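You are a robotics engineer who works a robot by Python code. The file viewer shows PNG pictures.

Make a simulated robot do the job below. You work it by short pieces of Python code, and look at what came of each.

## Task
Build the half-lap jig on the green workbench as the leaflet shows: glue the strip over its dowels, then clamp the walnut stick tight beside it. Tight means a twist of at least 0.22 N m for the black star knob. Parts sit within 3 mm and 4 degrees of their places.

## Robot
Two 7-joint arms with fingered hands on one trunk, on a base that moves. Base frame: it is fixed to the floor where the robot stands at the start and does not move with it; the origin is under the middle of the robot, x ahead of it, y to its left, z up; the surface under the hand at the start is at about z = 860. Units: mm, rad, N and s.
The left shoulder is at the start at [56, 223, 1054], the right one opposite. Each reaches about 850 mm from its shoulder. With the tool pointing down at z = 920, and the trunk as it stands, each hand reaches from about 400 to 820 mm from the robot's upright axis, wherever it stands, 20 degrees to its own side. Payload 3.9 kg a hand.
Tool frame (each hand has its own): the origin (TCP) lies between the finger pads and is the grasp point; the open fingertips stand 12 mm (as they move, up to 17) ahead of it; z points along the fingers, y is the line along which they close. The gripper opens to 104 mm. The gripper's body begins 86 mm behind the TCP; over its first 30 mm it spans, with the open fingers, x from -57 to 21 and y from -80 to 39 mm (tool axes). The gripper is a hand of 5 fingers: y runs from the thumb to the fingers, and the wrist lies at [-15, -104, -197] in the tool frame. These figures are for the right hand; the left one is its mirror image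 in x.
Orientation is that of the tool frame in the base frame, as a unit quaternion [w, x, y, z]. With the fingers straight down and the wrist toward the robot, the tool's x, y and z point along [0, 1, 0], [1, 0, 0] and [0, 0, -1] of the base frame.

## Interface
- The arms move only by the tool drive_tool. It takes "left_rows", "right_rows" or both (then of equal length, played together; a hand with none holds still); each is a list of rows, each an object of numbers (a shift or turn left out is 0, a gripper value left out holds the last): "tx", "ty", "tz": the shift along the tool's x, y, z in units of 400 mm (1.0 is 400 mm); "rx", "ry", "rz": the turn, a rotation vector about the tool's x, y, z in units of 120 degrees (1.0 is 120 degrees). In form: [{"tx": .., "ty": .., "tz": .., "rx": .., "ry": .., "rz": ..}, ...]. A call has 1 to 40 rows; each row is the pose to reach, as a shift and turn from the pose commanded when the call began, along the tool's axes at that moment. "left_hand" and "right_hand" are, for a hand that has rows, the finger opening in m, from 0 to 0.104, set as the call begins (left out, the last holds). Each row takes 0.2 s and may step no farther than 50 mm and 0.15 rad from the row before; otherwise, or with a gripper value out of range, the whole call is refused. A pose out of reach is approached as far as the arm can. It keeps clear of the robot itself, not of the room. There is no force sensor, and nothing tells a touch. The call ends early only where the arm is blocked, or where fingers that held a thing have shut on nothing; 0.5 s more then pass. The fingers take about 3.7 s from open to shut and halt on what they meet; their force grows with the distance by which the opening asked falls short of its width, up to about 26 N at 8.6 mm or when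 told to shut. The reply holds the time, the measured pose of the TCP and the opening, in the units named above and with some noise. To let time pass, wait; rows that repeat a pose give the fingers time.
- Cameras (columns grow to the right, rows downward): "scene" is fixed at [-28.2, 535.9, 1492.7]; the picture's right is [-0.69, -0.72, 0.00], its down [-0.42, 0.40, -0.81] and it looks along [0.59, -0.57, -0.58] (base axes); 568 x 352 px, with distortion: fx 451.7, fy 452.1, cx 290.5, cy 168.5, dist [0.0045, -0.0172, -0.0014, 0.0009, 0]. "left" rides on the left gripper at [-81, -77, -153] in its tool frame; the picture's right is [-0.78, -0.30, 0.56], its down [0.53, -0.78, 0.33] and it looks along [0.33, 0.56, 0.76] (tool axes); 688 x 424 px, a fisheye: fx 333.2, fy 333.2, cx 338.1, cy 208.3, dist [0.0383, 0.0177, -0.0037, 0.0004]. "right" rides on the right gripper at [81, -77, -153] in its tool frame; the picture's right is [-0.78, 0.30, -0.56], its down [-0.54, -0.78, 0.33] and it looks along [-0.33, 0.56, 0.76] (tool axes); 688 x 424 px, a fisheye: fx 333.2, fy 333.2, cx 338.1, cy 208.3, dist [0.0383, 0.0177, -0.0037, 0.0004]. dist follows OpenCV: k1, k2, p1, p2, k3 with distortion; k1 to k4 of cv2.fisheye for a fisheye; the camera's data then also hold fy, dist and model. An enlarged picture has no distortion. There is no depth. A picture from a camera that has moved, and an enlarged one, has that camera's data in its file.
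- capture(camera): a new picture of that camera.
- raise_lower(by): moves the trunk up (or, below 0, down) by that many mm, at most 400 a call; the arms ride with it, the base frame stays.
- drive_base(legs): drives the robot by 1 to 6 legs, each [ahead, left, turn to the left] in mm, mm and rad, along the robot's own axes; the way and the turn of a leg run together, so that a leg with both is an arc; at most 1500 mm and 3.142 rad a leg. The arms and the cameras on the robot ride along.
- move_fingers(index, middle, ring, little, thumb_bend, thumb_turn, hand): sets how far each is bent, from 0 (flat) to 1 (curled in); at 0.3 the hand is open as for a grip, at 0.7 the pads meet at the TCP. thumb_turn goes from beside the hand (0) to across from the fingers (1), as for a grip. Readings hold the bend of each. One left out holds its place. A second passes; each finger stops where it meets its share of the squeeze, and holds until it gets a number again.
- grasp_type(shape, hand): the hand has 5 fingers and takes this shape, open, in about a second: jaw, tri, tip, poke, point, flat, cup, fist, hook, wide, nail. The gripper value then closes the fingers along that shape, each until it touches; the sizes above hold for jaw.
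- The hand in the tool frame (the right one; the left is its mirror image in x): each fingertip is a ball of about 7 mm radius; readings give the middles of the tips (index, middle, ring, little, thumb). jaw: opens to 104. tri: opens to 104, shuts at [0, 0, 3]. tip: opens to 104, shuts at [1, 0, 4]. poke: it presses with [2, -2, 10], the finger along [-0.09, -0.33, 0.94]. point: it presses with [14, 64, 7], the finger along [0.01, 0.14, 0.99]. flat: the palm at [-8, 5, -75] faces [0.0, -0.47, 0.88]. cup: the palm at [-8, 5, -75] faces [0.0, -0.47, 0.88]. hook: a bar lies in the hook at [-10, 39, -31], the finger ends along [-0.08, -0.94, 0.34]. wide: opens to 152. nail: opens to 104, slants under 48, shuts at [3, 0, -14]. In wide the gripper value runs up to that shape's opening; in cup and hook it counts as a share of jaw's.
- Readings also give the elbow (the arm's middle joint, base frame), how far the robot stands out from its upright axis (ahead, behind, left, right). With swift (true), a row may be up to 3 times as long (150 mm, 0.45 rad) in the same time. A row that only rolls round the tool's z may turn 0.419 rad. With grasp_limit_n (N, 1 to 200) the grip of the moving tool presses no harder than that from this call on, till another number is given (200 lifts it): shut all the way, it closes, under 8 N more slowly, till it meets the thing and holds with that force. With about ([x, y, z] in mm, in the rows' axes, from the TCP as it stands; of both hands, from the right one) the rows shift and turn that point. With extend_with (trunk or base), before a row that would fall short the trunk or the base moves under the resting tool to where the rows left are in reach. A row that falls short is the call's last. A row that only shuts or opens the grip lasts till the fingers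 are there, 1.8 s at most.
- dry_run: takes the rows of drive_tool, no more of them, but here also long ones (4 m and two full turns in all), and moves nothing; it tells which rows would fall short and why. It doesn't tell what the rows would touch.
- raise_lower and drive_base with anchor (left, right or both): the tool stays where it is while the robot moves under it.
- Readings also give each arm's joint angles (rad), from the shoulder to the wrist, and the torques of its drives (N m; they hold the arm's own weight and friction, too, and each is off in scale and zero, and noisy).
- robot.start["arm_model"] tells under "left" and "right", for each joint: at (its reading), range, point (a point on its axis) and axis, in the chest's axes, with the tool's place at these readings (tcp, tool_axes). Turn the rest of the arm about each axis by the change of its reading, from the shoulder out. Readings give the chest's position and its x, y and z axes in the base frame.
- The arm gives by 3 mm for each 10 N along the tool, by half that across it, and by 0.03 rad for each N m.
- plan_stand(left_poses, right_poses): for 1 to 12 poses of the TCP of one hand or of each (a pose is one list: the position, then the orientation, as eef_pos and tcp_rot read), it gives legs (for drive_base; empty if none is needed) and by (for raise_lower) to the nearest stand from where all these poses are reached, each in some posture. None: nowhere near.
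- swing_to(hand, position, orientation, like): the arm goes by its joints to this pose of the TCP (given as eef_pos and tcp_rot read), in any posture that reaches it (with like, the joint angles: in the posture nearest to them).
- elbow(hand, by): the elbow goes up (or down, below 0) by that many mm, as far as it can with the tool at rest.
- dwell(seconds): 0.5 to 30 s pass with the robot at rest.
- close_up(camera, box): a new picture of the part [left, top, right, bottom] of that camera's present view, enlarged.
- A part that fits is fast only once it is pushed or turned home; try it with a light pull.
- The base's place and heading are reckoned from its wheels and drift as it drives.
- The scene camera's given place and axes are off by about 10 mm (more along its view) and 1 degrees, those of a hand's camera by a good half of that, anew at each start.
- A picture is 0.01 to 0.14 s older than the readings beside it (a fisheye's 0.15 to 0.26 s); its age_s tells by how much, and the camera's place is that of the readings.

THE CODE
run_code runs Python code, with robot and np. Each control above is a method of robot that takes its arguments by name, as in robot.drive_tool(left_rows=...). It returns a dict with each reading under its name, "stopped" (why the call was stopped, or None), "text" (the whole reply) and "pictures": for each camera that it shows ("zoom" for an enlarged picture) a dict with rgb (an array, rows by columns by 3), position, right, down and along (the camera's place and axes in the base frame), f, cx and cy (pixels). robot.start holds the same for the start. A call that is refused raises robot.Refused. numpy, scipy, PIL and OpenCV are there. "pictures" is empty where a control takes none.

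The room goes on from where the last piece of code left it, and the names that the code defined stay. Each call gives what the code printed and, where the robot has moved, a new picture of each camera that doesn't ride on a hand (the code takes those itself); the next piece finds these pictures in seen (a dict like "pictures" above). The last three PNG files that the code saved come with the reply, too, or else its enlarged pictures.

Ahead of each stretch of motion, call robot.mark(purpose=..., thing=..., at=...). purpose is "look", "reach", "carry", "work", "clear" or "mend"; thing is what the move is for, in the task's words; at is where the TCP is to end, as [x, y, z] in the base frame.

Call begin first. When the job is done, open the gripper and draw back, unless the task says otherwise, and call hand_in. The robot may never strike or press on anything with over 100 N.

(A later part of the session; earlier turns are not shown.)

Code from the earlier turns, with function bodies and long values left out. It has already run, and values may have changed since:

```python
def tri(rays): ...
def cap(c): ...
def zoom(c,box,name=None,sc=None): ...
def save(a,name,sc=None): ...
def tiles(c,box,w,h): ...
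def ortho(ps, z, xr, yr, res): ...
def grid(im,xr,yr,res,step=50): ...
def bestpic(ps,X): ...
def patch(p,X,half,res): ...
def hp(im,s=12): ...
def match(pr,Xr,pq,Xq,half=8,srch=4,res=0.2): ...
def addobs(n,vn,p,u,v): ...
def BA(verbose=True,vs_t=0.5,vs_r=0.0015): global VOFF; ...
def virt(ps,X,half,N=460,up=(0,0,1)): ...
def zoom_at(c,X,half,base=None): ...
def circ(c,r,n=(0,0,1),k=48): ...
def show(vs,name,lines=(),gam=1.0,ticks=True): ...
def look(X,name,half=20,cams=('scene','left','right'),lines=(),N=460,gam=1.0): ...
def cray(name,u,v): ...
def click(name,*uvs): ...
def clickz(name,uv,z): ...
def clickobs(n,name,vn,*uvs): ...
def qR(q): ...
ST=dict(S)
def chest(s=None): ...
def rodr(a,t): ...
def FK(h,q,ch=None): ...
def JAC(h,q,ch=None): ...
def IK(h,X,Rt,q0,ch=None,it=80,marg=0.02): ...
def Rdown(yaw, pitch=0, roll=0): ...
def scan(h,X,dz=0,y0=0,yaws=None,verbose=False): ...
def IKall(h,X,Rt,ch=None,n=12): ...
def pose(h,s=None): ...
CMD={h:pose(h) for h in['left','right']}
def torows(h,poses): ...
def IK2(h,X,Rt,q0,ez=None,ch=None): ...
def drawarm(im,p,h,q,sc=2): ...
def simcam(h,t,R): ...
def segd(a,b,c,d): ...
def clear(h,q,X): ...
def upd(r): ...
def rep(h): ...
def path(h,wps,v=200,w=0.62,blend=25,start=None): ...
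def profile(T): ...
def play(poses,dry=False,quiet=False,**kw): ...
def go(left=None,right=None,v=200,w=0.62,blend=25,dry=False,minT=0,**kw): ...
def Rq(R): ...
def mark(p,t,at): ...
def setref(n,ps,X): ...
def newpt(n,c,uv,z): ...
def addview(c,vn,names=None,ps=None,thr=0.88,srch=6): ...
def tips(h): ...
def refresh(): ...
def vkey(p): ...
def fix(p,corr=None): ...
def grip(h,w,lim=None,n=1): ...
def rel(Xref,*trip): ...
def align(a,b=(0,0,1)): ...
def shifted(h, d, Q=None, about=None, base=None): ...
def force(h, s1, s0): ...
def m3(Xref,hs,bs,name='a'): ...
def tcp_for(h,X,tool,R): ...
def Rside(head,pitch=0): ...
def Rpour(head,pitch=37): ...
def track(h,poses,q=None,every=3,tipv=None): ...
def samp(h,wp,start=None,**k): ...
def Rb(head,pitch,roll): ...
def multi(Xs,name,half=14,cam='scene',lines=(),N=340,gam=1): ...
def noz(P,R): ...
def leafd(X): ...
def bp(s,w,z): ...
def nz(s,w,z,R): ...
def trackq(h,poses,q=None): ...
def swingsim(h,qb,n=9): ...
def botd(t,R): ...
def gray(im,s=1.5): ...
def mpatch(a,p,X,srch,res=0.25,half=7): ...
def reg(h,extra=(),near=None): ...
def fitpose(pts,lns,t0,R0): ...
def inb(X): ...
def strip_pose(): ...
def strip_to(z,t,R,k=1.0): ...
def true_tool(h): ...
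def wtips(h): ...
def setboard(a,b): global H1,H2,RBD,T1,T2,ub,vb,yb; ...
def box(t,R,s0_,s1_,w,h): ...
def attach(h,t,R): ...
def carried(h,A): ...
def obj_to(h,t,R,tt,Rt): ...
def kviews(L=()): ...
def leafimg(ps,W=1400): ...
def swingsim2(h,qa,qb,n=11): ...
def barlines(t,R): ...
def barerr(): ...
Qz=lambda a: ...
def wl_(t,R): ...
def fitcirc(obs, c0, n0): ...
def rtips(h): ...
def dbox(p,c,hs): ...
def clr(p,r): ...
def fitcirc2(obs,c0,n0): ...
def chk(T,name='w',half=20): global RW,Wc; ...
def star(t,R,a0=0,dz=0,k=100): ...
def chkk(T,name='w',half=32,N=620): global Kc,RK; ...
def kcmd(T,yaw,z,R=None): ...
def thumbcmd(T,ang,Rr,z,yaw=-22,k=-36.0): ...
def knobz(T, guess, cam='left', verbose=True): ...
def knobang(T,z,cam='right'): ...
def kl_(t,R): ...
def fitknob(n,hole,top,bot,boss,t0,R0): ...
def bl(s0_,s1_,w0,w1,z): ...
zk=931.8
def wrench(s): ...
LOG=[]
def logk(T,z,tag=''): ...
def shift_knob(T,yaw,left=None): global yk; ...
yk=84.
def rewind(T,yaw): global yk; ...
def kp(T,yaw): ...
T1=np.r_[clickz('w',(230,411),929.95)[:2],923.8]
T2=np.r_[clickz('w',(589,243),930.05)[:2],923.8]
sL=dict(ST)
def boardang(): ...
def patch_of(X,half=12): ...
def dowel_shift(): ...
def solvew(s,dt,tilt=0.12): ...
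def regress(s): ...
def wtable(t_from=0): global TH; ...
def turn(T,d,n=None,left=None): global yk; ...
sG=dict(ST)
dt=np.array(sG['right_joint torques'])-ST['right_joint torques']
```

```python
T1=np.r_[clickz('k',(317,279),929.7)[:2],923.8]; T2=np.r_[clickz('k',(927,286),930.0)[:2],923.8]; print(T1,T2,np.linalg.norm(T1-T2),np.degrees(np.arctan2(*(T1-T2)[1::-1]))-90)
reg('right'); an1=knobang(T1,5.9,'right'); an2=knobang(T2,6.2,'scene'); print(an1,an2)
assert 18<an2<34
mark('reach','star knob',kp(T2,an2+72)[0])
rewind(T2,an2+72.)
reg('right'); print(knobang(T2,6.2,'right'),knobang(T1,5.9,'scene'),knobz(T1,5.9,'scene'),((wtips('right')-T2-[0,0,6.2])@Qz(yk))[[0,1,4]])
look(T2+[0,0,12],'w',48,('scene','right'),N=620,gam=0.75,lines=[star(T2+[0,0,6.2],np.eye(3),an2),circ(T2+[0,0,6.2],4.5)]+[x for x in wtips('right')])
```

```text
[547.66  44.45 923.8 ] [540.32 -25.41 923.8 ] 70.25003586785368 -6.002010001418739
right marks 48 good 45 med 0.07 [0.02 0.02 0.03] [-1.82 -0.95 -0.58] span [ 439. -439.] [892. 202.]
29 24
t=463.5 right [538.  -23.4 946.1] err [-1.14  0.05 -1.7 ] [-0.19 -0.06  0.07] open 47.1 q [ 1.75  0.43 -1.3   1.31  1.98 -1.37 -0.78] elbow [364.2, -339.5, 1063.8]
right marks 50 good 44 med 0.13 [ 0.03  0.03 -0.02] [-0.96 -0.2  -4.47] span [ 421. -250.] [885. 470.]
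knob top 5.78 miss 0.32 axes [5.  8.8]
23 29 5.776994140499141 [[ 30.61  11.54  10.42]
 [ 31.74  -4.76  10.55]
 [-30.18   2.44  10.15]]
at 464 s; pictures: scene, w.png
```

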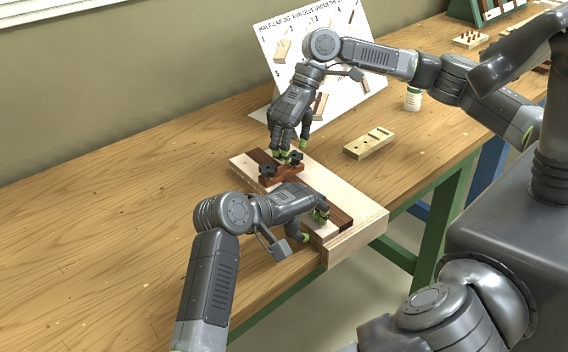

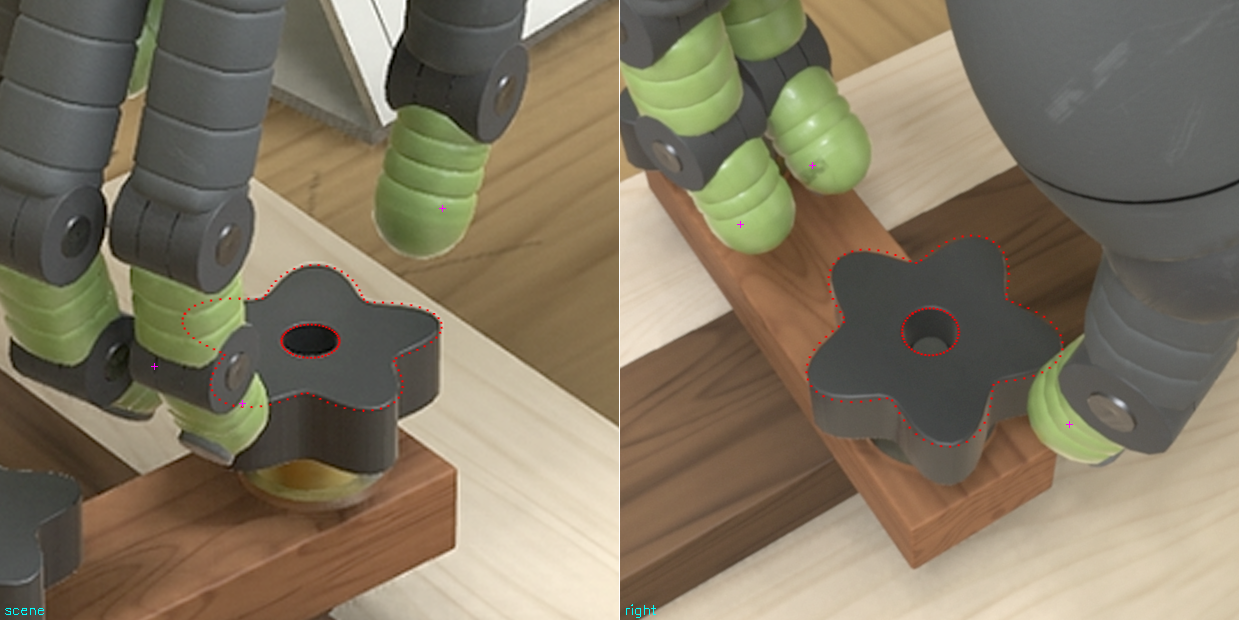

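```python
import inspect
print(yk,T1,T2,zk)
print(pose('right'),pose('left'))
```

```text
96.0 [547.66  44.45 923.8 ] [540.32 -25.41 923.8 ] 931.8
(array([538. , -23.4, 946.1]), array([[-0.99, -0.11, -0.  ],
       [-0.11,  0.99,  0.01],
       [-0.  ,  0.01, -1.  ]])) (array([385.8,  81.2, 898.4]), array([[ 1.  , -0.06, -0.02],
       [-0.06, -0.9 , -0.44],
       [ 0.01,  0.44, -0.9 ]]))
at 464 s; pictures: none, as the robot has not moved
```

```python
mark('reach','star knob',kp(T2,yk)[0])
go(right=[kp(T2,yk)],v=50,right_hand=0.042)
grip('right',0.0,24)
mark('work','star knob',kp(T2,yk)[0])
for i in range(3):
    tq=turn(T2,16); print('torque %.2f'%tq)
    if tq>0.3: break
```

```text
t=464.4 right [540.  -23.1 931.9] err [0.86 0.35 0.1 ] [-0.31 -0.07 -0.16] open 39.4 q [ 1.74  0.44 -1.33  1.32  1.98 -1.33 -0.79] elbow [360.8, -342.6, 1058.9]
t=465.7 right [539.9 -23.6 931.6] err [ 0.76 -0.15 -0.2 ] [-0.2   0.05 -0.15] open 26.4 q [ 1.74  0.44 -1.33  1.32  1.98 -1.33 -0.79] elbow [358.9, -344.0, 1056.3]
[[9.7, 20.7, 3.7], [-10.3, 18.1, 1.9], [-25.4, -6.6, -59.7], [-36.5, -8.1, -65.2], [0.9, -19.7, 3.4]] [0.59, 0.62, 0.98, 0.99, 0.6, 1.0]
t 466.6 cmd 80.0 hand 80.0 [-0.2 -0.4  0.1] [15.56, -0.85, 5.55, 0.8, 0.3, 1.37, -0.03] [[8.8, 20.8], [-9.8, 17.2], [0.9, -19.7]]
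      wrench [ 0.54  0.55  0.44 -0.05 -0.03 -0.05] left F [-1.2  1.9 16.2]
torque 0.05
t 467.5 cmd 64.0 hand 63.9 [-0.4 -0.4  0.3] [15.55, -0.7, 6.11, 0.45, -0.03, 1.53, -0.03] [[8.8, 20.8], [-9.8, 17.2], [-0.1, -18.8]]
      wrench [ 0.26  0.77  1.18 -0.   -0.04 -0.03] left F [-1.7  2.  15.6]
torque 0.03
t 468.3 cmd 48.0 hand 47.7 [-0.5  0.   0.2] [15.46, -0.66, 5.95, -0.11, -0.55, 1.31, 0.0] [[8.8, 20.8], [-9.8, 17.2], [-1.1, -19.9]]
      wrench [ 0.1   0.71  0.78 -0.03 -0.05 -0.09] left F [-1.1  2.3 15.7]
torque 0.09
at 468 s; pictures: scene
```

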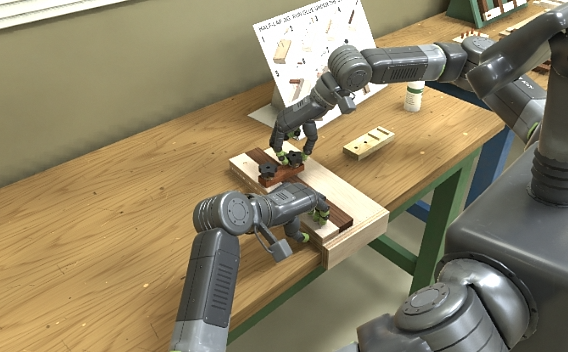

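```python
tq=0.09
while yk>-44 and tq<0.33:
    tq=turn(T2,16 if tq<0.26 else 8); print('torque %.2f'%tq)
```

```text
t 469.2 cmd 32.0 hand 31.7 [-0.5 -0.   0.3] [15.42, -0.14, 6.37, -1.52, -1.26, 0.88, -0.03] [[8.8, 20.8], [-9.8, 17.2], [0.3, -19.6]]
      wrench [ 1.81 -0.28  1.81 -0.05 -0.01 -0.08] left F [-1.4  2.8 15.4]
torque 0.08
t 470.5 cmd 16.0 hand 16.1 [-0.9 -1.5 -0.9] [15.3, -0.54, 6.23, -0.54, -0.98, 0.56, 0.0] [[8.8, 20.8], [-9.9, 18.2], [-1.2, -18.7]]
      wrench [-1.33  0.03  2.38 -0.03 -0.03 -0.08] left F [-1.7  1.8 15.8]
torque 0.08
t 471.3 cmd 0.0 hand 0.0 [-0.7 -1.  -0.8] [16.57, 0.24, 5.93, -0.78, -1.35, 0.32, 0.01] [[8.8, 20.8], [-9.9, 18.2], [-1.2, -18.7]]
      wrench [-0.24 -0.19  3.18  0.01 -0.02 -0.04] left F [-2.   1.3 16.2]
torque 0.04
t 472.0 cmd -16.0 hand -15.8 [ 0.4  0.5 -0.7] [16.24, 0.72, 6.34, -1.26, -1.38, 0.02, -0.02] [[9.9, 20.1], [-9.9, 18.2], [-2.3, -19.1]]
      wrench [ 0.25 -0.15  4.    0.04  0.04  0.02] left F [-2.   2.4 16.6]
torque -0.02
t 472.8 cmd -32.0 hand -32.0 [ 0.5  0.5 -0.7] [16.74, 0.58, 5.42, -0.7, -0.69, -0.52, -0.02] [[9.9, 20.1], [-10.2, 17.9], [-2.3, -19.1]]
      wrench [-2.56 -0.67  4.26  0.04  0.06 -0.09] left F [-2.6  2.  17. ]
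torque 0.09
t 473.7 cmd -48.0 hand -47.5 [ 0.8  0.3 -0.8] [15.43, 1.58, 4.89, -0.79, -0.6, -0.59, -0.04] [[9.9, 20.1], [-9.8, 18.1], [-2.3, -19.1]]
      wrench [-1.43 -0.75  0.98  0.08 -0.02 -0.02] left F [-1.8  1.8 16.8]
torque 0.02
at 474 s; pictures: scene
```

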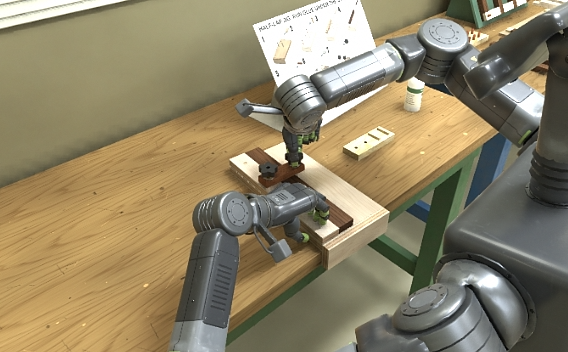

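```python
look(T2+[0,0,-5],'k2',half=35,N=520,gam=0.7)
```

```text
at 474 s; pictures: k2.png
```

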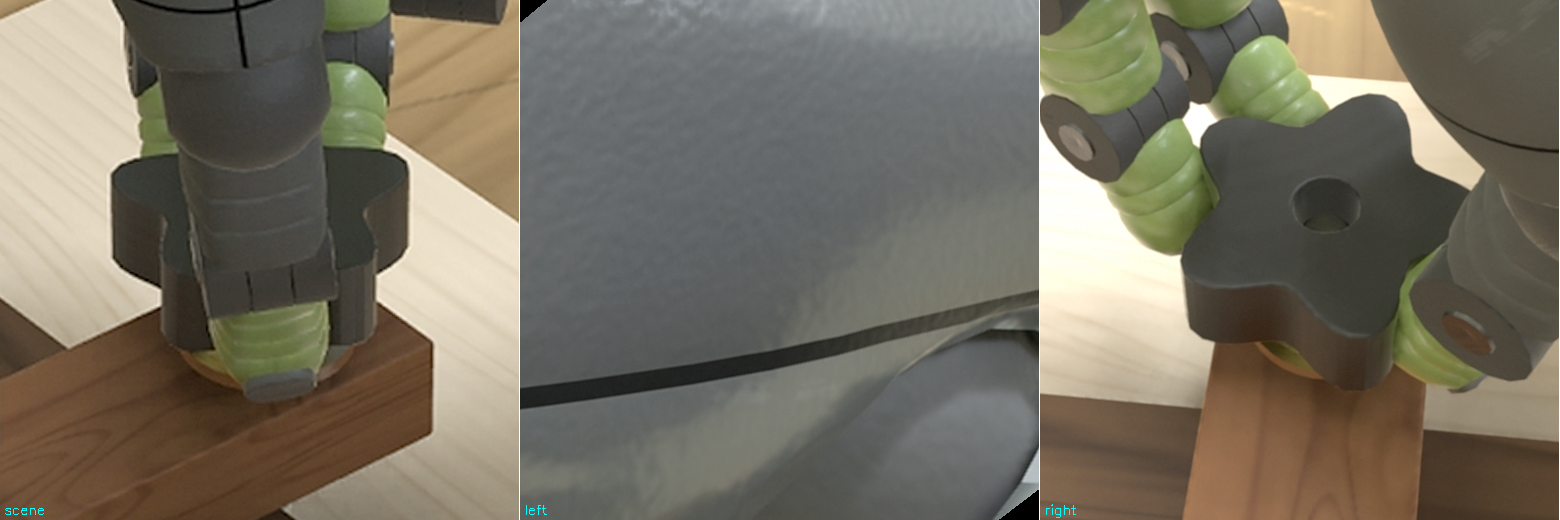

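```python
sG=dict(ST)
mark('reach','star knob',kp(T2,96)[0])
grip('right',0.046)
dt=np.array(sG['right_joint torques'])-np.array(ST['right_joint torques']); print(solvew(ST,dt)[0].round(2))
robot.capture(camera='right')
for c in ('right',):
    try:
        z=knobz(T2,5.7,c); print(c,z,knobang(T2,z,c))
    except Exception as e: print(c,e)
look(T2+[0,0,-5],'k2',half=35,N=520,gam=0.7,cams=('scene','right'))
```

```text
t=475.7 right [537.4 -23.3 932. ] err [-0.82  1.12  0.2 ] [-0.31 -0.1  -0.16] open 47.2 q [ 2.07  0.12 -1.75  1.52  1.36 -1.84  2.14] elbow [371.1, -243.9, 1157.9]
[[8.4, 30.2, 3.9], [-9.0, 29.9, 3.6], [-25.3, -7.0, -55.4], [-36.0, -9.1, -62.4], [-0.4, -30.8, 2.8]] [0.52, 0.52, 0.95, 0.96, 0.51, 1.0]
[-2.45 -0.55  4.07  0.03 -0.01 -0.11]
knob top 7.11 miss 0.75 axes [18.7 21.2]
right 7.110427516929235 47
at 476 s; pictures: scene, k2.png
```

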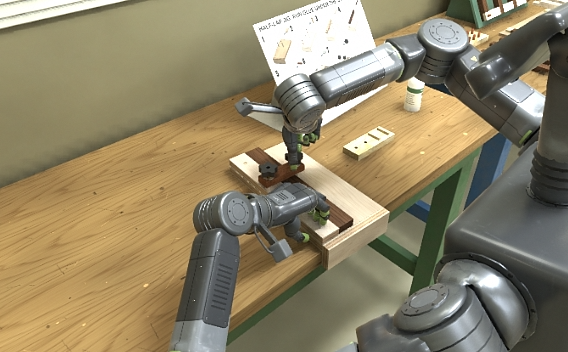

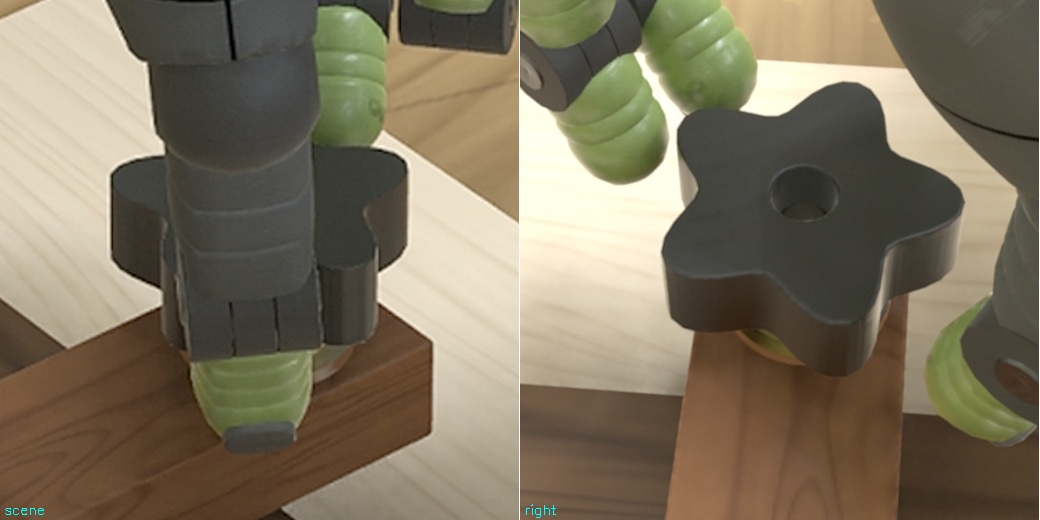

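```python
rewind(T2,98)
robot.capture(camera='right')
for c in ('scene','left','right'):
    try:
        z=knobz(T2,5.7,c); print(c,z,knobang(T2,z,c))
    except Exception as e: print(c,e)
for c in ('scene',):
    try:
        z=knobz(T1,5.7,c); print('k1',c,z,knobang(T1,z,c))
    except Exception as e: print(c,e)
look((T1+T2)/2+[0,0,-15],'k2',half=65,N=620,gam=0.7)
```

```text
t=478.6 right [539.6 -22.9 947.8] err [0.48 0.52 0.  ] [-0.31  0.02 -0.09] open 47.2 q [ 1.8   0.42 -1.37  1.29  2.05 -1.35 -0.84] elbow [363.0, -337.7, 1073.8]
knob top 5.88 miss 0.36 axes [4.9 8.8]
scene 5.880816023463581 31
knob top 8.78 miss 0.30 axes [14.1 21.2]
left 8.777391921856406 49
knob top -6.34 miss 6.37 axes [ 5.6 10.1]
right -6.344784900265836 42
knob top 5.88 miss 0.55 axes [5.1 8.8]
k1 scene 5.882768589077955 30
at 479 s; pictures: scene, k2.png
```

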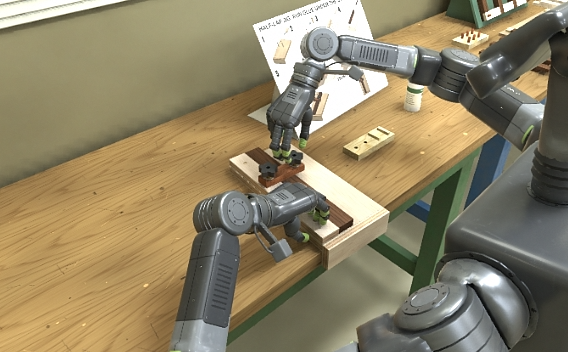

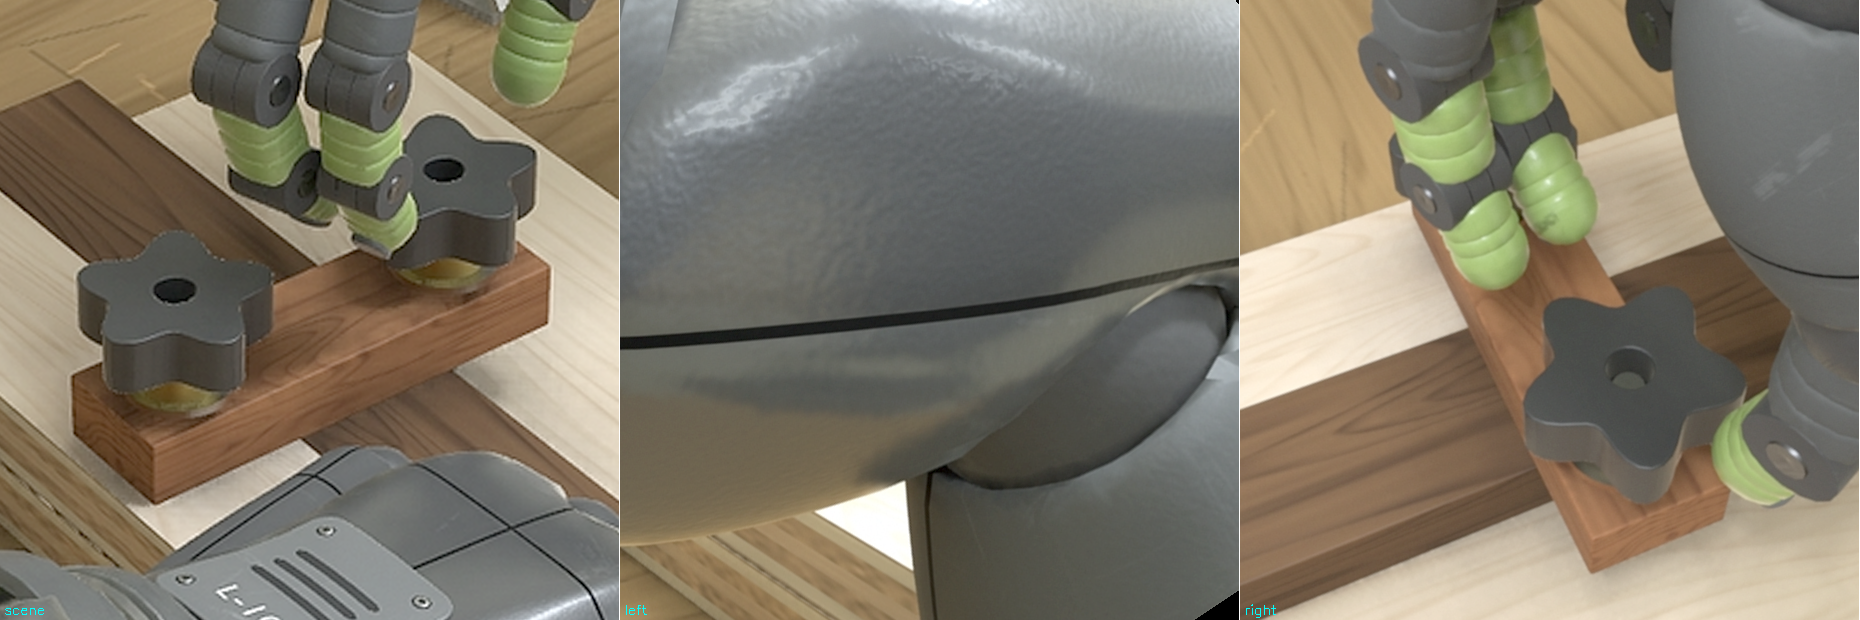

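```python
yk=101.0
go(right=[kp(T2,yk)],v=50,right_hand=0.042)
grip('right',0.0,24)
mark('work','star knob',kp(T2,yk)[0])
tq=0.05
while yk>10 and tq<0.3:
    tq=turn(T2,16 if tq<0.24 else 8); print('torque %.2f'%tq)
```

```text
t=479.5 right [538.9 -23.4 932.8] err [-0.21 -0.01  1.  ] [-0.07 -0.1  -0.09] open 42.3 q [ 1.76  0.41 -1.36  1.27  2.04 -1.36 -0.9 ] elbow [365.4, -335.1, 1064.4]
t=481.0 right [540.3 -24.1 931.8] err [ 1.19 -0.71  0.  ] [ 0.04 -0.09 -0.22] open 25.8 q [ 1.76  0.41 -1.36  1.27  2.04 -1.36 -0.9 ] elbow [365.4, -335.1, 1064.4]
[[9.1, 21.6, 4.0], [-8.9, 16.2, 2.9], [-24.6, -7.5, -61.1], [-34.9, -7.5, -66.5], [-0.8, -20.9, 2.2]] [0.59, 0.64, 0.99, 1.0, 0.59, 1.0]
t 482.0 cmd 85.0 hand 85.3 [-1.3  1.  -0.4] [15.83, -0.03, 5.01, -0.38, -0.04, 1.09, 0.01] [[11.1, 19.2], [-8.2, 17.3], [-5.8, -20.0]]
      wrench [ 1.64 -0.99 -0.47 -0.09 -0.01 -0.18] left F [-0.7  0.6 15.4]
torque 0.18
t 482.9 cmd 69.0 hand 69.5 [-0.8  1.4 -0.3] [14.57, 0.17, 5.56, -0.28, -0.24, 1.33, 0.13] [[8.9, 20.7], [-8.8, 17.1], [-4.2, -21.0]]
      wrench [ 1.15  0.04 -0.85  0.   -0.06 -0.3 ] left F [-1.2  1.4 15.9]
torque 0.30
at 483 s; pictures: scene
```

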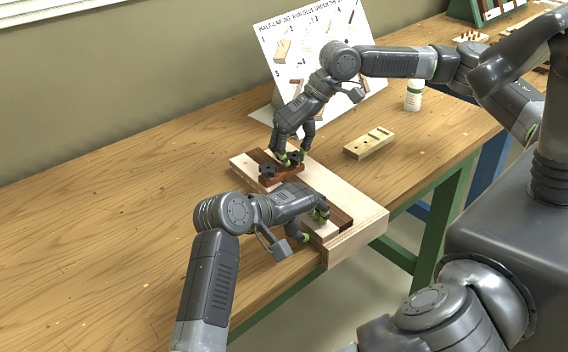

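```python
for i in range(2):
    tq=turn(T2,8); print('torque %.2f'%tq)
    if tq>0.4: break
robot.capture(camera='right')
look((T1+T2)/2+[0,0,-15],'k2',half=65,N=620,gam=0.7,cams=('scene','right'))
```

```text
t 483.6 cmd 61.0 hand 61.5 [ 0.1 -0.   0.3] [14.49, -0.31, 5.81, 0.3, 0.27, 0.85, 0.18] [[10.0, 19.9], [-7.3, 17.5], [-3.4, -21.7]]
      wrench [-2.56 -0.78  0.09  0.   -0.02 -0.23] left F [-2.1  1.2 15.9]
torque 0.23
t 484.3 cmd 53.0 hand 53.9 [-0.   0.1  0.3] [13.89, -0.19, 5.5, -0.11, 0.23, 0.83, 0.28] [[9.1, 20.4], [-9.3, 16.5], [-3.4, -21.7]]
      wrench [-2.56 -0.47 -0.69  0.06  0.03 -0.34] left F [-1.3  1.3 16.2]
torque 0.34
at 484 s; pictures: scene, k2.png
```

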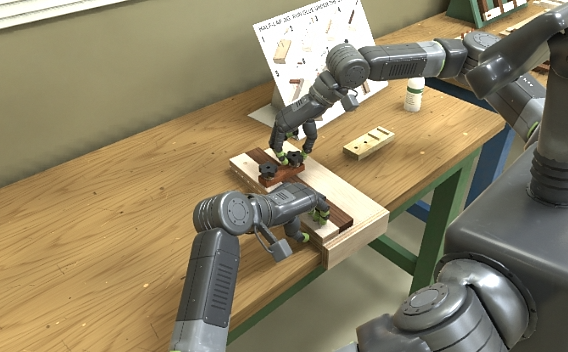

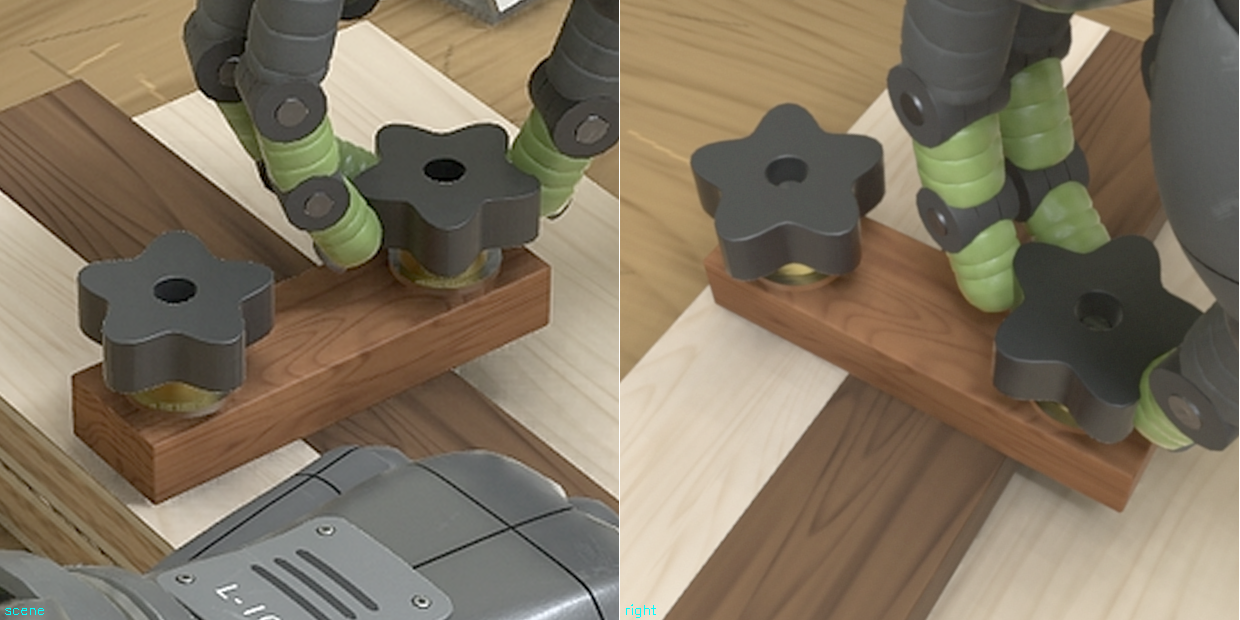

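```python
for i in range(2):
    tq=turn(T2,8); print('torque %.2f'%tq)
    if tq>0.41: break
robot.capture(camera='right')
z=knobz(T2,5.7,'scene'); print(z,knobang(T2,z,'scene'))
look((T1+T2)/2+[0,0,-15],'k2',half=65,N=620,gam=0.7,cams=('scene','right'))
```

```text
t 485.0 cmd 45.0 hand 45.8 [0.  0.2 0.2] [13.94, -0.51, 5.1, -0.11, -0.03, 0.58, 0.3] [[9.1, 20.4], [-9.3, 16.5], [-3.4, -21.7]]
      wrench [-2.94 -0.47 -1.22 -0.03 -0.02 -0.46] left F [-0.8  1.2 15.8]
torque 0.46
knob top 5.83 miss 0.44 axes [4.9 8.7]
5.829328189732223 56
at 485 s; pictures: scene, k2.png
```

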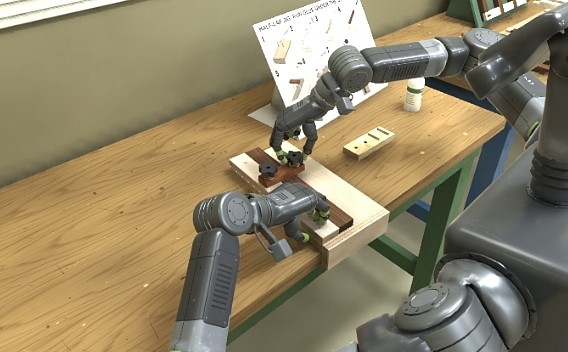

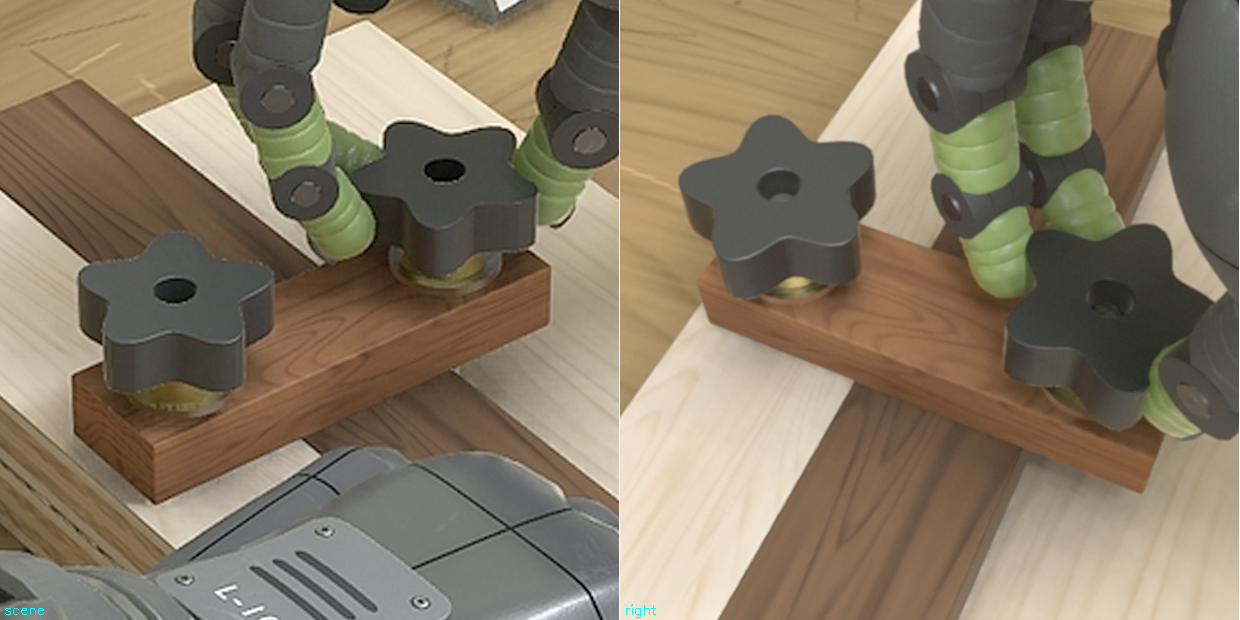

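```python
sG=dict(ST)
z1=knobz(T1,5.7,'scene'); an1=knobang(T1,z1,'scene'); print('k1',z1,an1)
mark('reach','star knob',kp(T1,an1)[0])
grip('right',0.046)
dt=np.array(sG['right_joint torques'])-np.array(ST['right_joint torques']); print(dt.round(2),solvew(ST,dt)[0].round(2))
z=knobz(T2,5.7,'scene'); print('k2',z,knobang(T2,z,'scene'))
z1=knobz(T1,5.7,'scene'); an1=knobang(T1,z1,'scene'); print('k1',z1,an1)
print([ (round(l[0]['time_s']),l[1],l[0]['right_joint torques'][6]) for l in LOG if isinstance(l,tuple)][-34:])
```

```text
knob top 5.89 miss 0.68 axes [5.1 8.9]
k1 5.888328244642594 31
t=486.5 right [538.8 -24.  932.4] err [-0.37  0.05  0.6 ] [ 0.12 -0.   -0.18] open 47.4 q [ 1.95  0.57 -1.61  1.74  1.48 -1.    0.47] elbow [336.5, -382.2, 1114.0]
[[8.6, 30.0, 3.4], [-9.5, 29.9, 3.8], [-25.7, -6.2, -56.6], [-36.8, -7.5, -63.3], [-0.4, -31.9, 2.4]] [0.52, 0.52, 0.96, 0.97, 0.5, 1.0]
[ 0.21 -0.11  0.18  0.13  0.25 -0.18  0.4 ] [-1.75  0.17  0.7  -0.04 -0.01 -0.48]
knob top 5.85 miss 0.38 axes [4.9 8.7]
k2 5.85232565763522 59
knob top 5.87 miss 0.66 axes [5.1 8.9]
k1 5.869036301756182 31
[(431, 52.0, -0.05), (432, 36.0, -0.01), (433, 20.0, -0.04), (434, 4.0, -0.04), (435, -12.0, -0.01), (435, -28.0, -0.05), (436, -44.0, -0.06), (444, 86.0, -0.1), (445, 70.0, -0.04), (446, 54.0, -0.04), (446, 38.0, -0.08), (448, 22.0, -0.1), (448, 6.0, 0.02), (450, -10.0, 0.07), (455, -18.0, 0.0), (456, -26.0, -0.02), (456, -34.0, 0.02), (457, -42.0, 0.09), (457, -50.0, 0.06), (458, -58.0, 0.1), (467, 80.0, -0.03), (468, 64.0, -0.03), (468, 48.0, 0.0), (469, 32.0, -0.03), (470, 16.0, 0.0), (471, 0.0, 0.01), (472, -16.0, -0.02), (473, -32.0, -0.02), (474, -48.0, -0.04), (482, 85.0, 0.01), (483, 69.0, 0.13), (484, 61.0, 0.18), (484, 53.0, 0.28), (485, 45.0, 0.3)]
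at 487 s; pictures: scene, 4996_zoom.png, 4998_zoom.png, 5000_zoom.png
```

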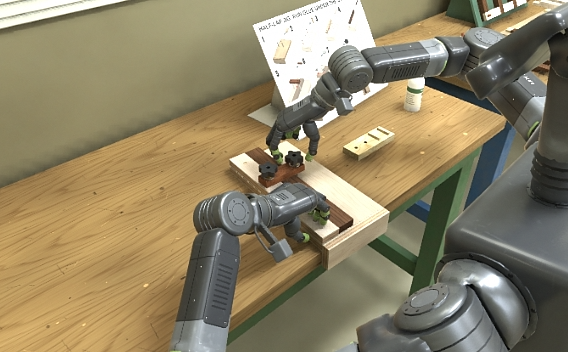

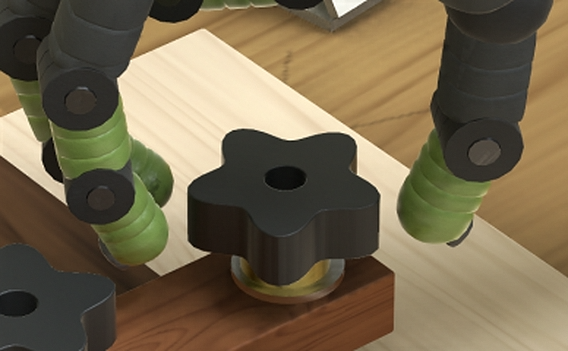

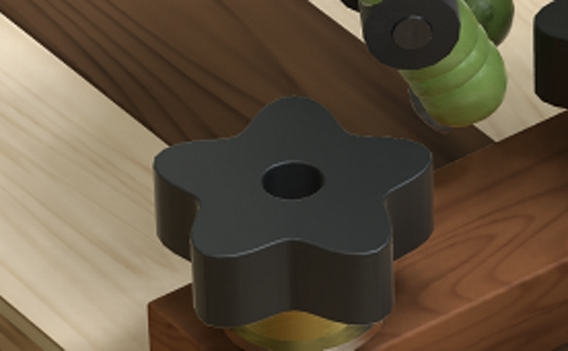

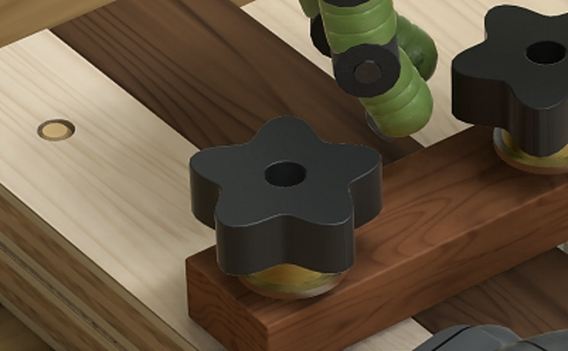

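```python
t0,R0=CMD['right']; yk=30.0; g=kp(T1,yk)
ps=[(t0+[0,0,10],R0),(t0*0.9+g[0]*0.1+[0,0,20],Rdown(43,0)),(t0*0.6+g[0]*0.4+[0,0,22],Rdown(39,0)),(t0*0.28+g[0]*0.72+[0,0,22],Rdown(34,0)),(t0*0.06+g[0]*0.94+[0,0,21],Rdown(31,0)),(g[0]+[0,0,18],g[1]),(g[0]+[0,0,12],g[1]),(g[0]+[0,0,5],g[1]),g]
play({'right':ps})
s_open=dict(ST)
grip('right',0.0,24)
mark('work','star knob',g[0])
LOG.append((dict(ST),yk,yk,0))
for i in range(2):
    tq=turn(T1,8); print('torque %.2f'%tq)
    if tq>0.4: break
robot.capture(camera='right')
z=knobz(T1,5.7,'scene'); print(z,knobang(T1,z,'scene'))
look((T1+T2)/2+[0,0,-15],'k2',half=65,N=620,gam=0.7,cams=('scene','right'))
```

```text
t=488.7 right [546.1  46.4 931.4] err [-0.93  0.4  -0.4 ] [-0.13  0.13 -0.1 ] open 47.4 q [ 2.    0.32 -1.68  1.65  1.31 -1.08  0.93] elbow [359.0, -308.3, 1134.8]
t=491.0 right [545.5  46.6 931.2] err [-1.53  0.6  -0.6 ] [-0.03  0.07 -0.1 ] open 22.6 q [ 2.    0.32 -1.68  1.65  1.31 -1.08  0.93] elbow [359.0, -308.3, 1134.8]
[[9.5, 13.7, 3.9], [-9.2, 20.6, 3.6], [-25.3, -6.8, -61.0], [-36.6, -7.2, -66.8], [0.2, -21.7, 3.3]] [0.64, 0.6, 0.99, 1.0, 0.58, 1.0]
t 491.7 cmd 22.0 hand 22.0 [-1.6  1.6 -0.5] [15.4, 1.12, 4.73, -1.45, -0.8, 0.14, -0.01] [[9.2, 13.4], [-9.2, 20.6], [-2.8, -21.5]]
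      wrench [-0.77 -1.81 -0.5   0.01  0.   -0.15] left F [-1.3  0.3 15.8]
torque 0.15
t 492.4 cmd 14.0 hand 14.4 [-1.8  2.7  0.3] [14.67, 2.8, 4.39, -2.13, -1.34, -0.22, -0.02] [[9.2, 13.4], [-7.9, 20.3], [-6.0, -19.7]]
      wrench [ 1.65 -2.73 -1.21  0.07 -0.01 -0.16] left F [-1.5  0.6 16.2]
torque 0.16
knob top 5.96 miss 0.73 axes [5.1 8.7]
5.960183116308144 28
at 492 s; pictures: scene, k2.png
```

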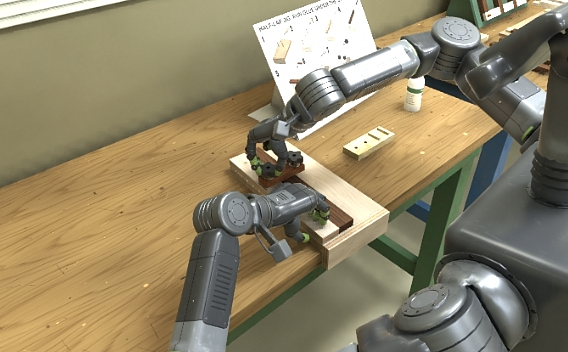

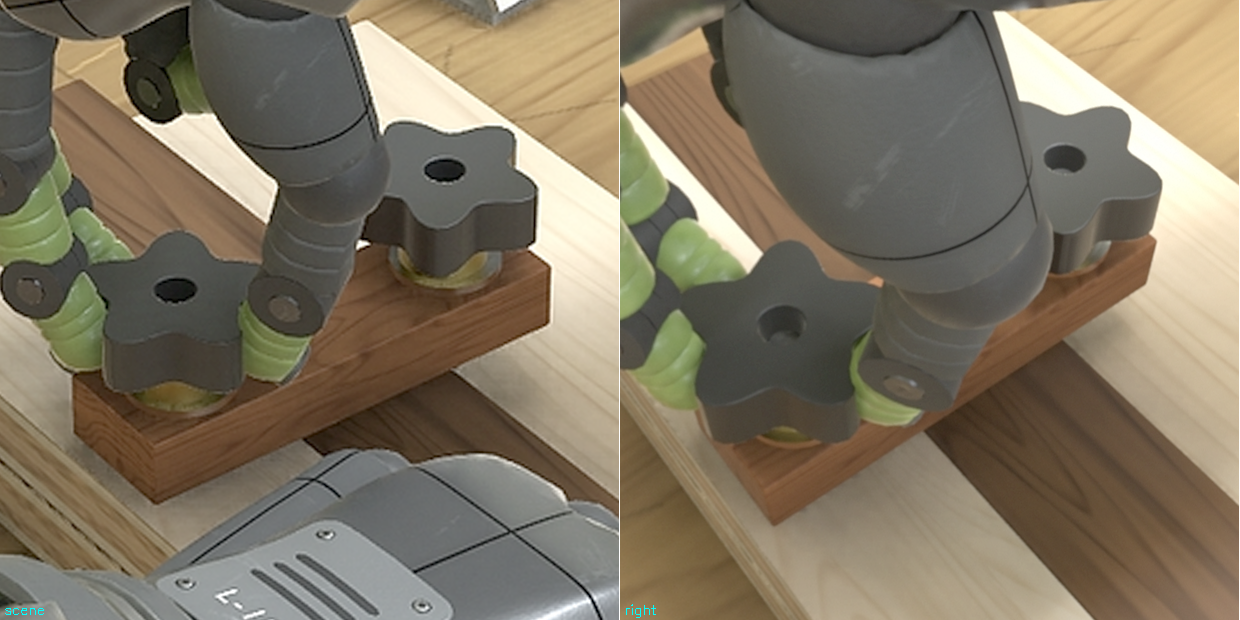

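```python
for i in range(4):
    tq=turn(T1,8); print('torque %.2f'%tq)
    if tq>0.4: break
robot.capture(camera='right')
try: print(knobang(T1,5.85,'scene'))
except Exception as e: print(e)
look((T1+T2)/2+[0,0,-15],'k2',half=65,N=620,gam=0.7,cams=('scene','right'))
```

```text
t 493.1 cmd 6.0 hand 6.8 [-1.8  3.   0.4] [15.67, 2.54, 3.85, -2.68, -1.48, -0.66, 0.14] [[9.2, 13.4], [-8.8, 20.5], [-6.0, -19.7]]
      wrench [ 1.91 -2.91 -0.49 -0.05 -0.04 -0.42] left F [ 0.1  0.5 16.1]
torque 0.42
24
at 493 s; pictures: scene, k2.png
```

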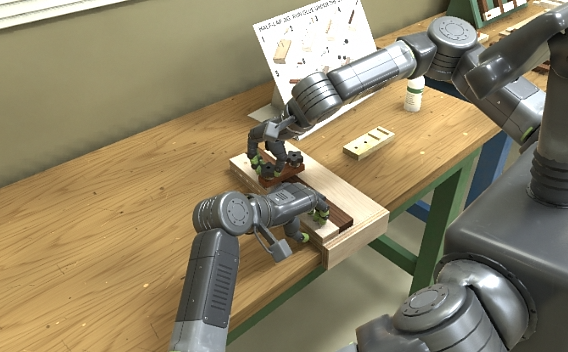

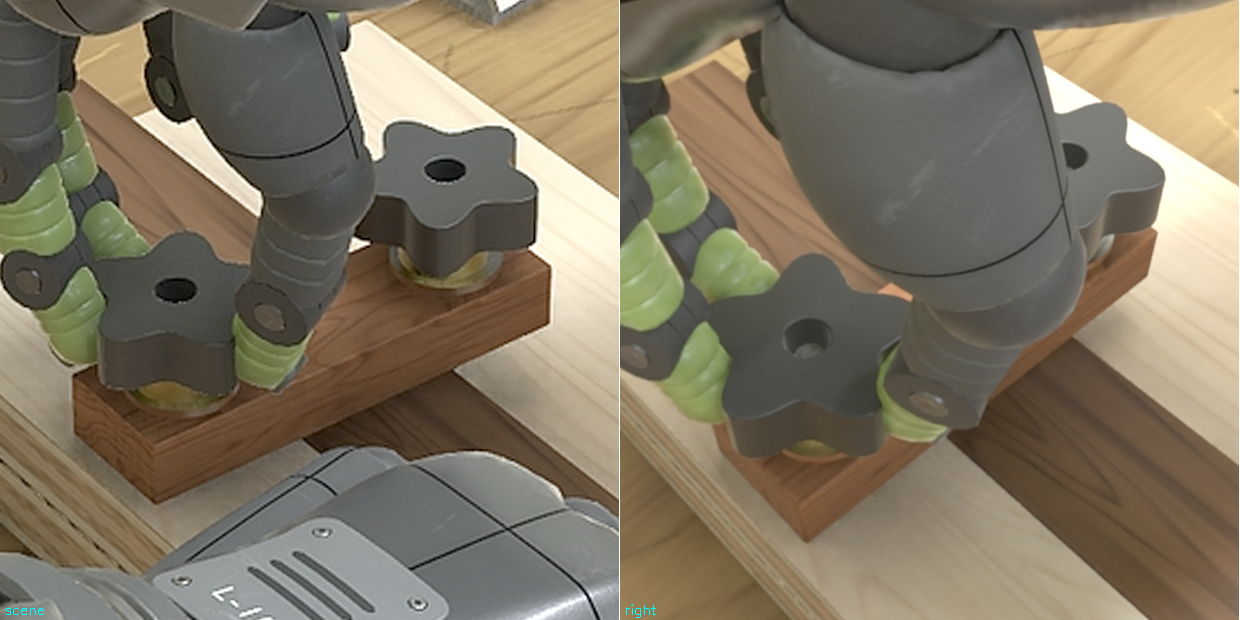

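```python
tq=turn(T1,8); print('torque %.2f'%tq); print(knobang(T1,5.85,'scene'))
if tq<0.36:
    tq=turn(T1,8); print('torque %.2f'%tq); print(knobang(T1,5.85,'scene'))
if tq>=0.36:
    sG=dict(ST)
    mark('clear','star knob',[500,-200,1030])
    grip('right',0.05)
    dt=np.array(sG['right_joint torques'])-np.array(ST['right_joint torques']); print(dt.round(2),solvew(ST,dt)[0].round(2))
    print(knobang(T1,5.85,'scene'),knobang(T2,5.85,'scene'))
robot.capture(camera='right')
look((T1+T2)/2+[0,0,-15],'k2',half=65,N=620,gam=0.7,cams=('scene','right'))
```

```text
t 493.8 cmd -2.0 hand -1.0 [-1.5  3.1  0.6] [15.51, 2.94, 4.14, -2.37, -1.02, -0.88, 0.1] [[10.1, 13.3], [-10.5, 20.1], [-6.0, -19.7]]
      wrench [-0.07 -3.76  0.44  0.    0.02 -0.36] left F [-1.1 -0.9 15.4]
torque 0.36
11
t=495.5 right [545.7  46.2 932.7] err [-1.11  0.8   0.9 ] [-0.15 -0.46 -0.19] open 51.0 q [ 2.08  0.17 -1.75  1.62  1.23 -1.39  1.54] elbow [367.7, -259.9, 1156.5]
[[7.9, 32.9, 4.0], [-10.2, 32.1, 4.0], [-24.6, -7.7, -55.3], [-36.6, -7.6, -62.8], [-0.2, -33.0, 3.4]] [0.5, 0.51, 0.96, 0.97, 0.5, 1.0]
[ 1.92  2.23 -0.35 -1.5  -0.28 -1.12  0.18] [ 0.08 -4.18  3.33 -0.02  0.05 -0.39]
13 60
at 495 s; pictures: scene, k2.png
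```

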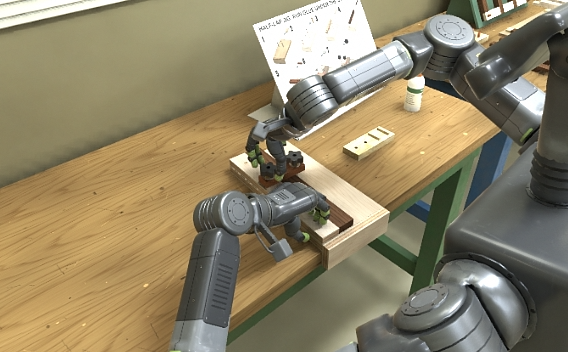

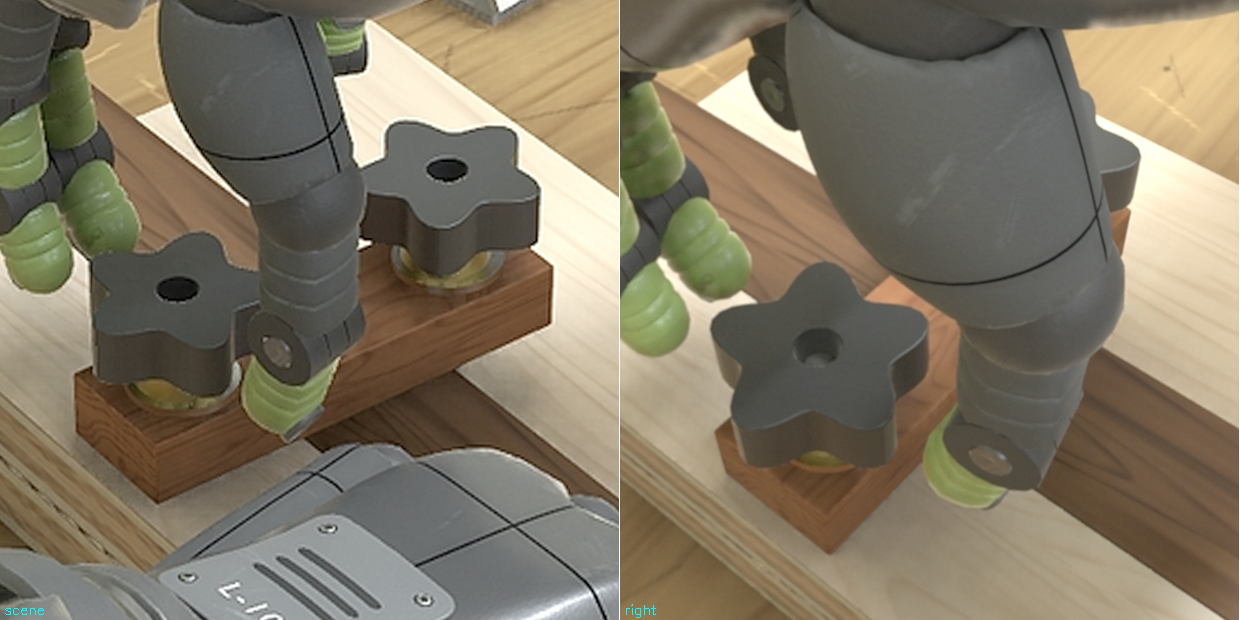

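```python
tl,Rl=CMD['left']; tr,Rr=CMD['right']
Lw=[(tl+[0,0,50],Rl),(np.array([390,260,1010.]),Rdown(-75,-22))]
Rw=[(tr+[0,0,50],Rr),(np.array([470,-170,1040.]),Rdown(30,-8))]
r=go(left=Lw,right=Rw,v=160,blend=20,dry=True); print(r['text'][:500])
```

```text
every row is in reach
every row is in reach
left fingertips at the last pose, as now bent (base frame): [[388.0, 238.0, 1016.0], [405.0, 242.0, 1016.0], [420.0, 248.0, 1020.0], [434.0, 254.0, 1032.0], [383.0, 280.0, 1000.0]]
right fingertips at the last pose, as now bent (base frame): [[494.0, -145.0, 1041.0], [501.0, -160.0, 1040.0], [468.0, -198.0, 1094.0], [473.0, -209.0, 1101.0], [441.0, -185.0, 1032.0]]
at 495 s; pictures: scene
```

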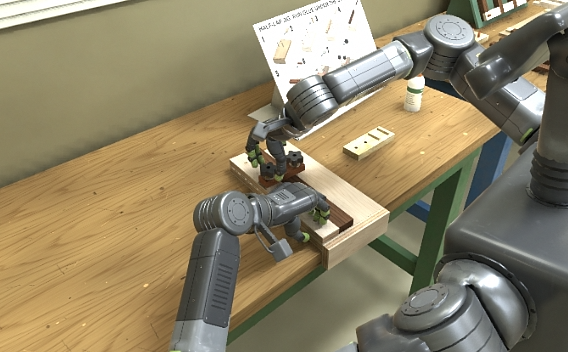

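```python
Lw=[(tl+[0,0,50],Rl),(np.array([410,300,990.]),Rdown(-75,-22))]
mark('clear','half-lap jig',Rw[-1][0])
go(left=Lw,right=Rw,v=150,blend=20,right_hand=0.06)
look(np.array([540,5,890.]),'fin',half=200,N=900,gam=0.8,cams=('scene',))
look(np.array([540,5,890.]),'fin2',half=200,N=700,gam=0.8,cams=('left','right'))
```

```text
t=498.8 left [407.7 299.4 991.9] err [-2.3 -0.6  1.9] [ 0.17 -0.13 -0.11] open 29.3 q [ 0.84  1.4  -0.29  1.85  2.35 -1.32 -0.89] elbow [112.5, 545.9, 1018.9]
t=498.8 right [ 468.8 -169.5 1039.6] err [-1.2  0.5 -0.4] [-0.15  0.07 -0.02] open 58.3 q [ 2.19  1.06 -1.51  2.1   1.57 -1.19  0.61] elbow [217.6, -498.5, 1131.9]
at 499 s; pictures: scene, fin.png, fin2.png
```

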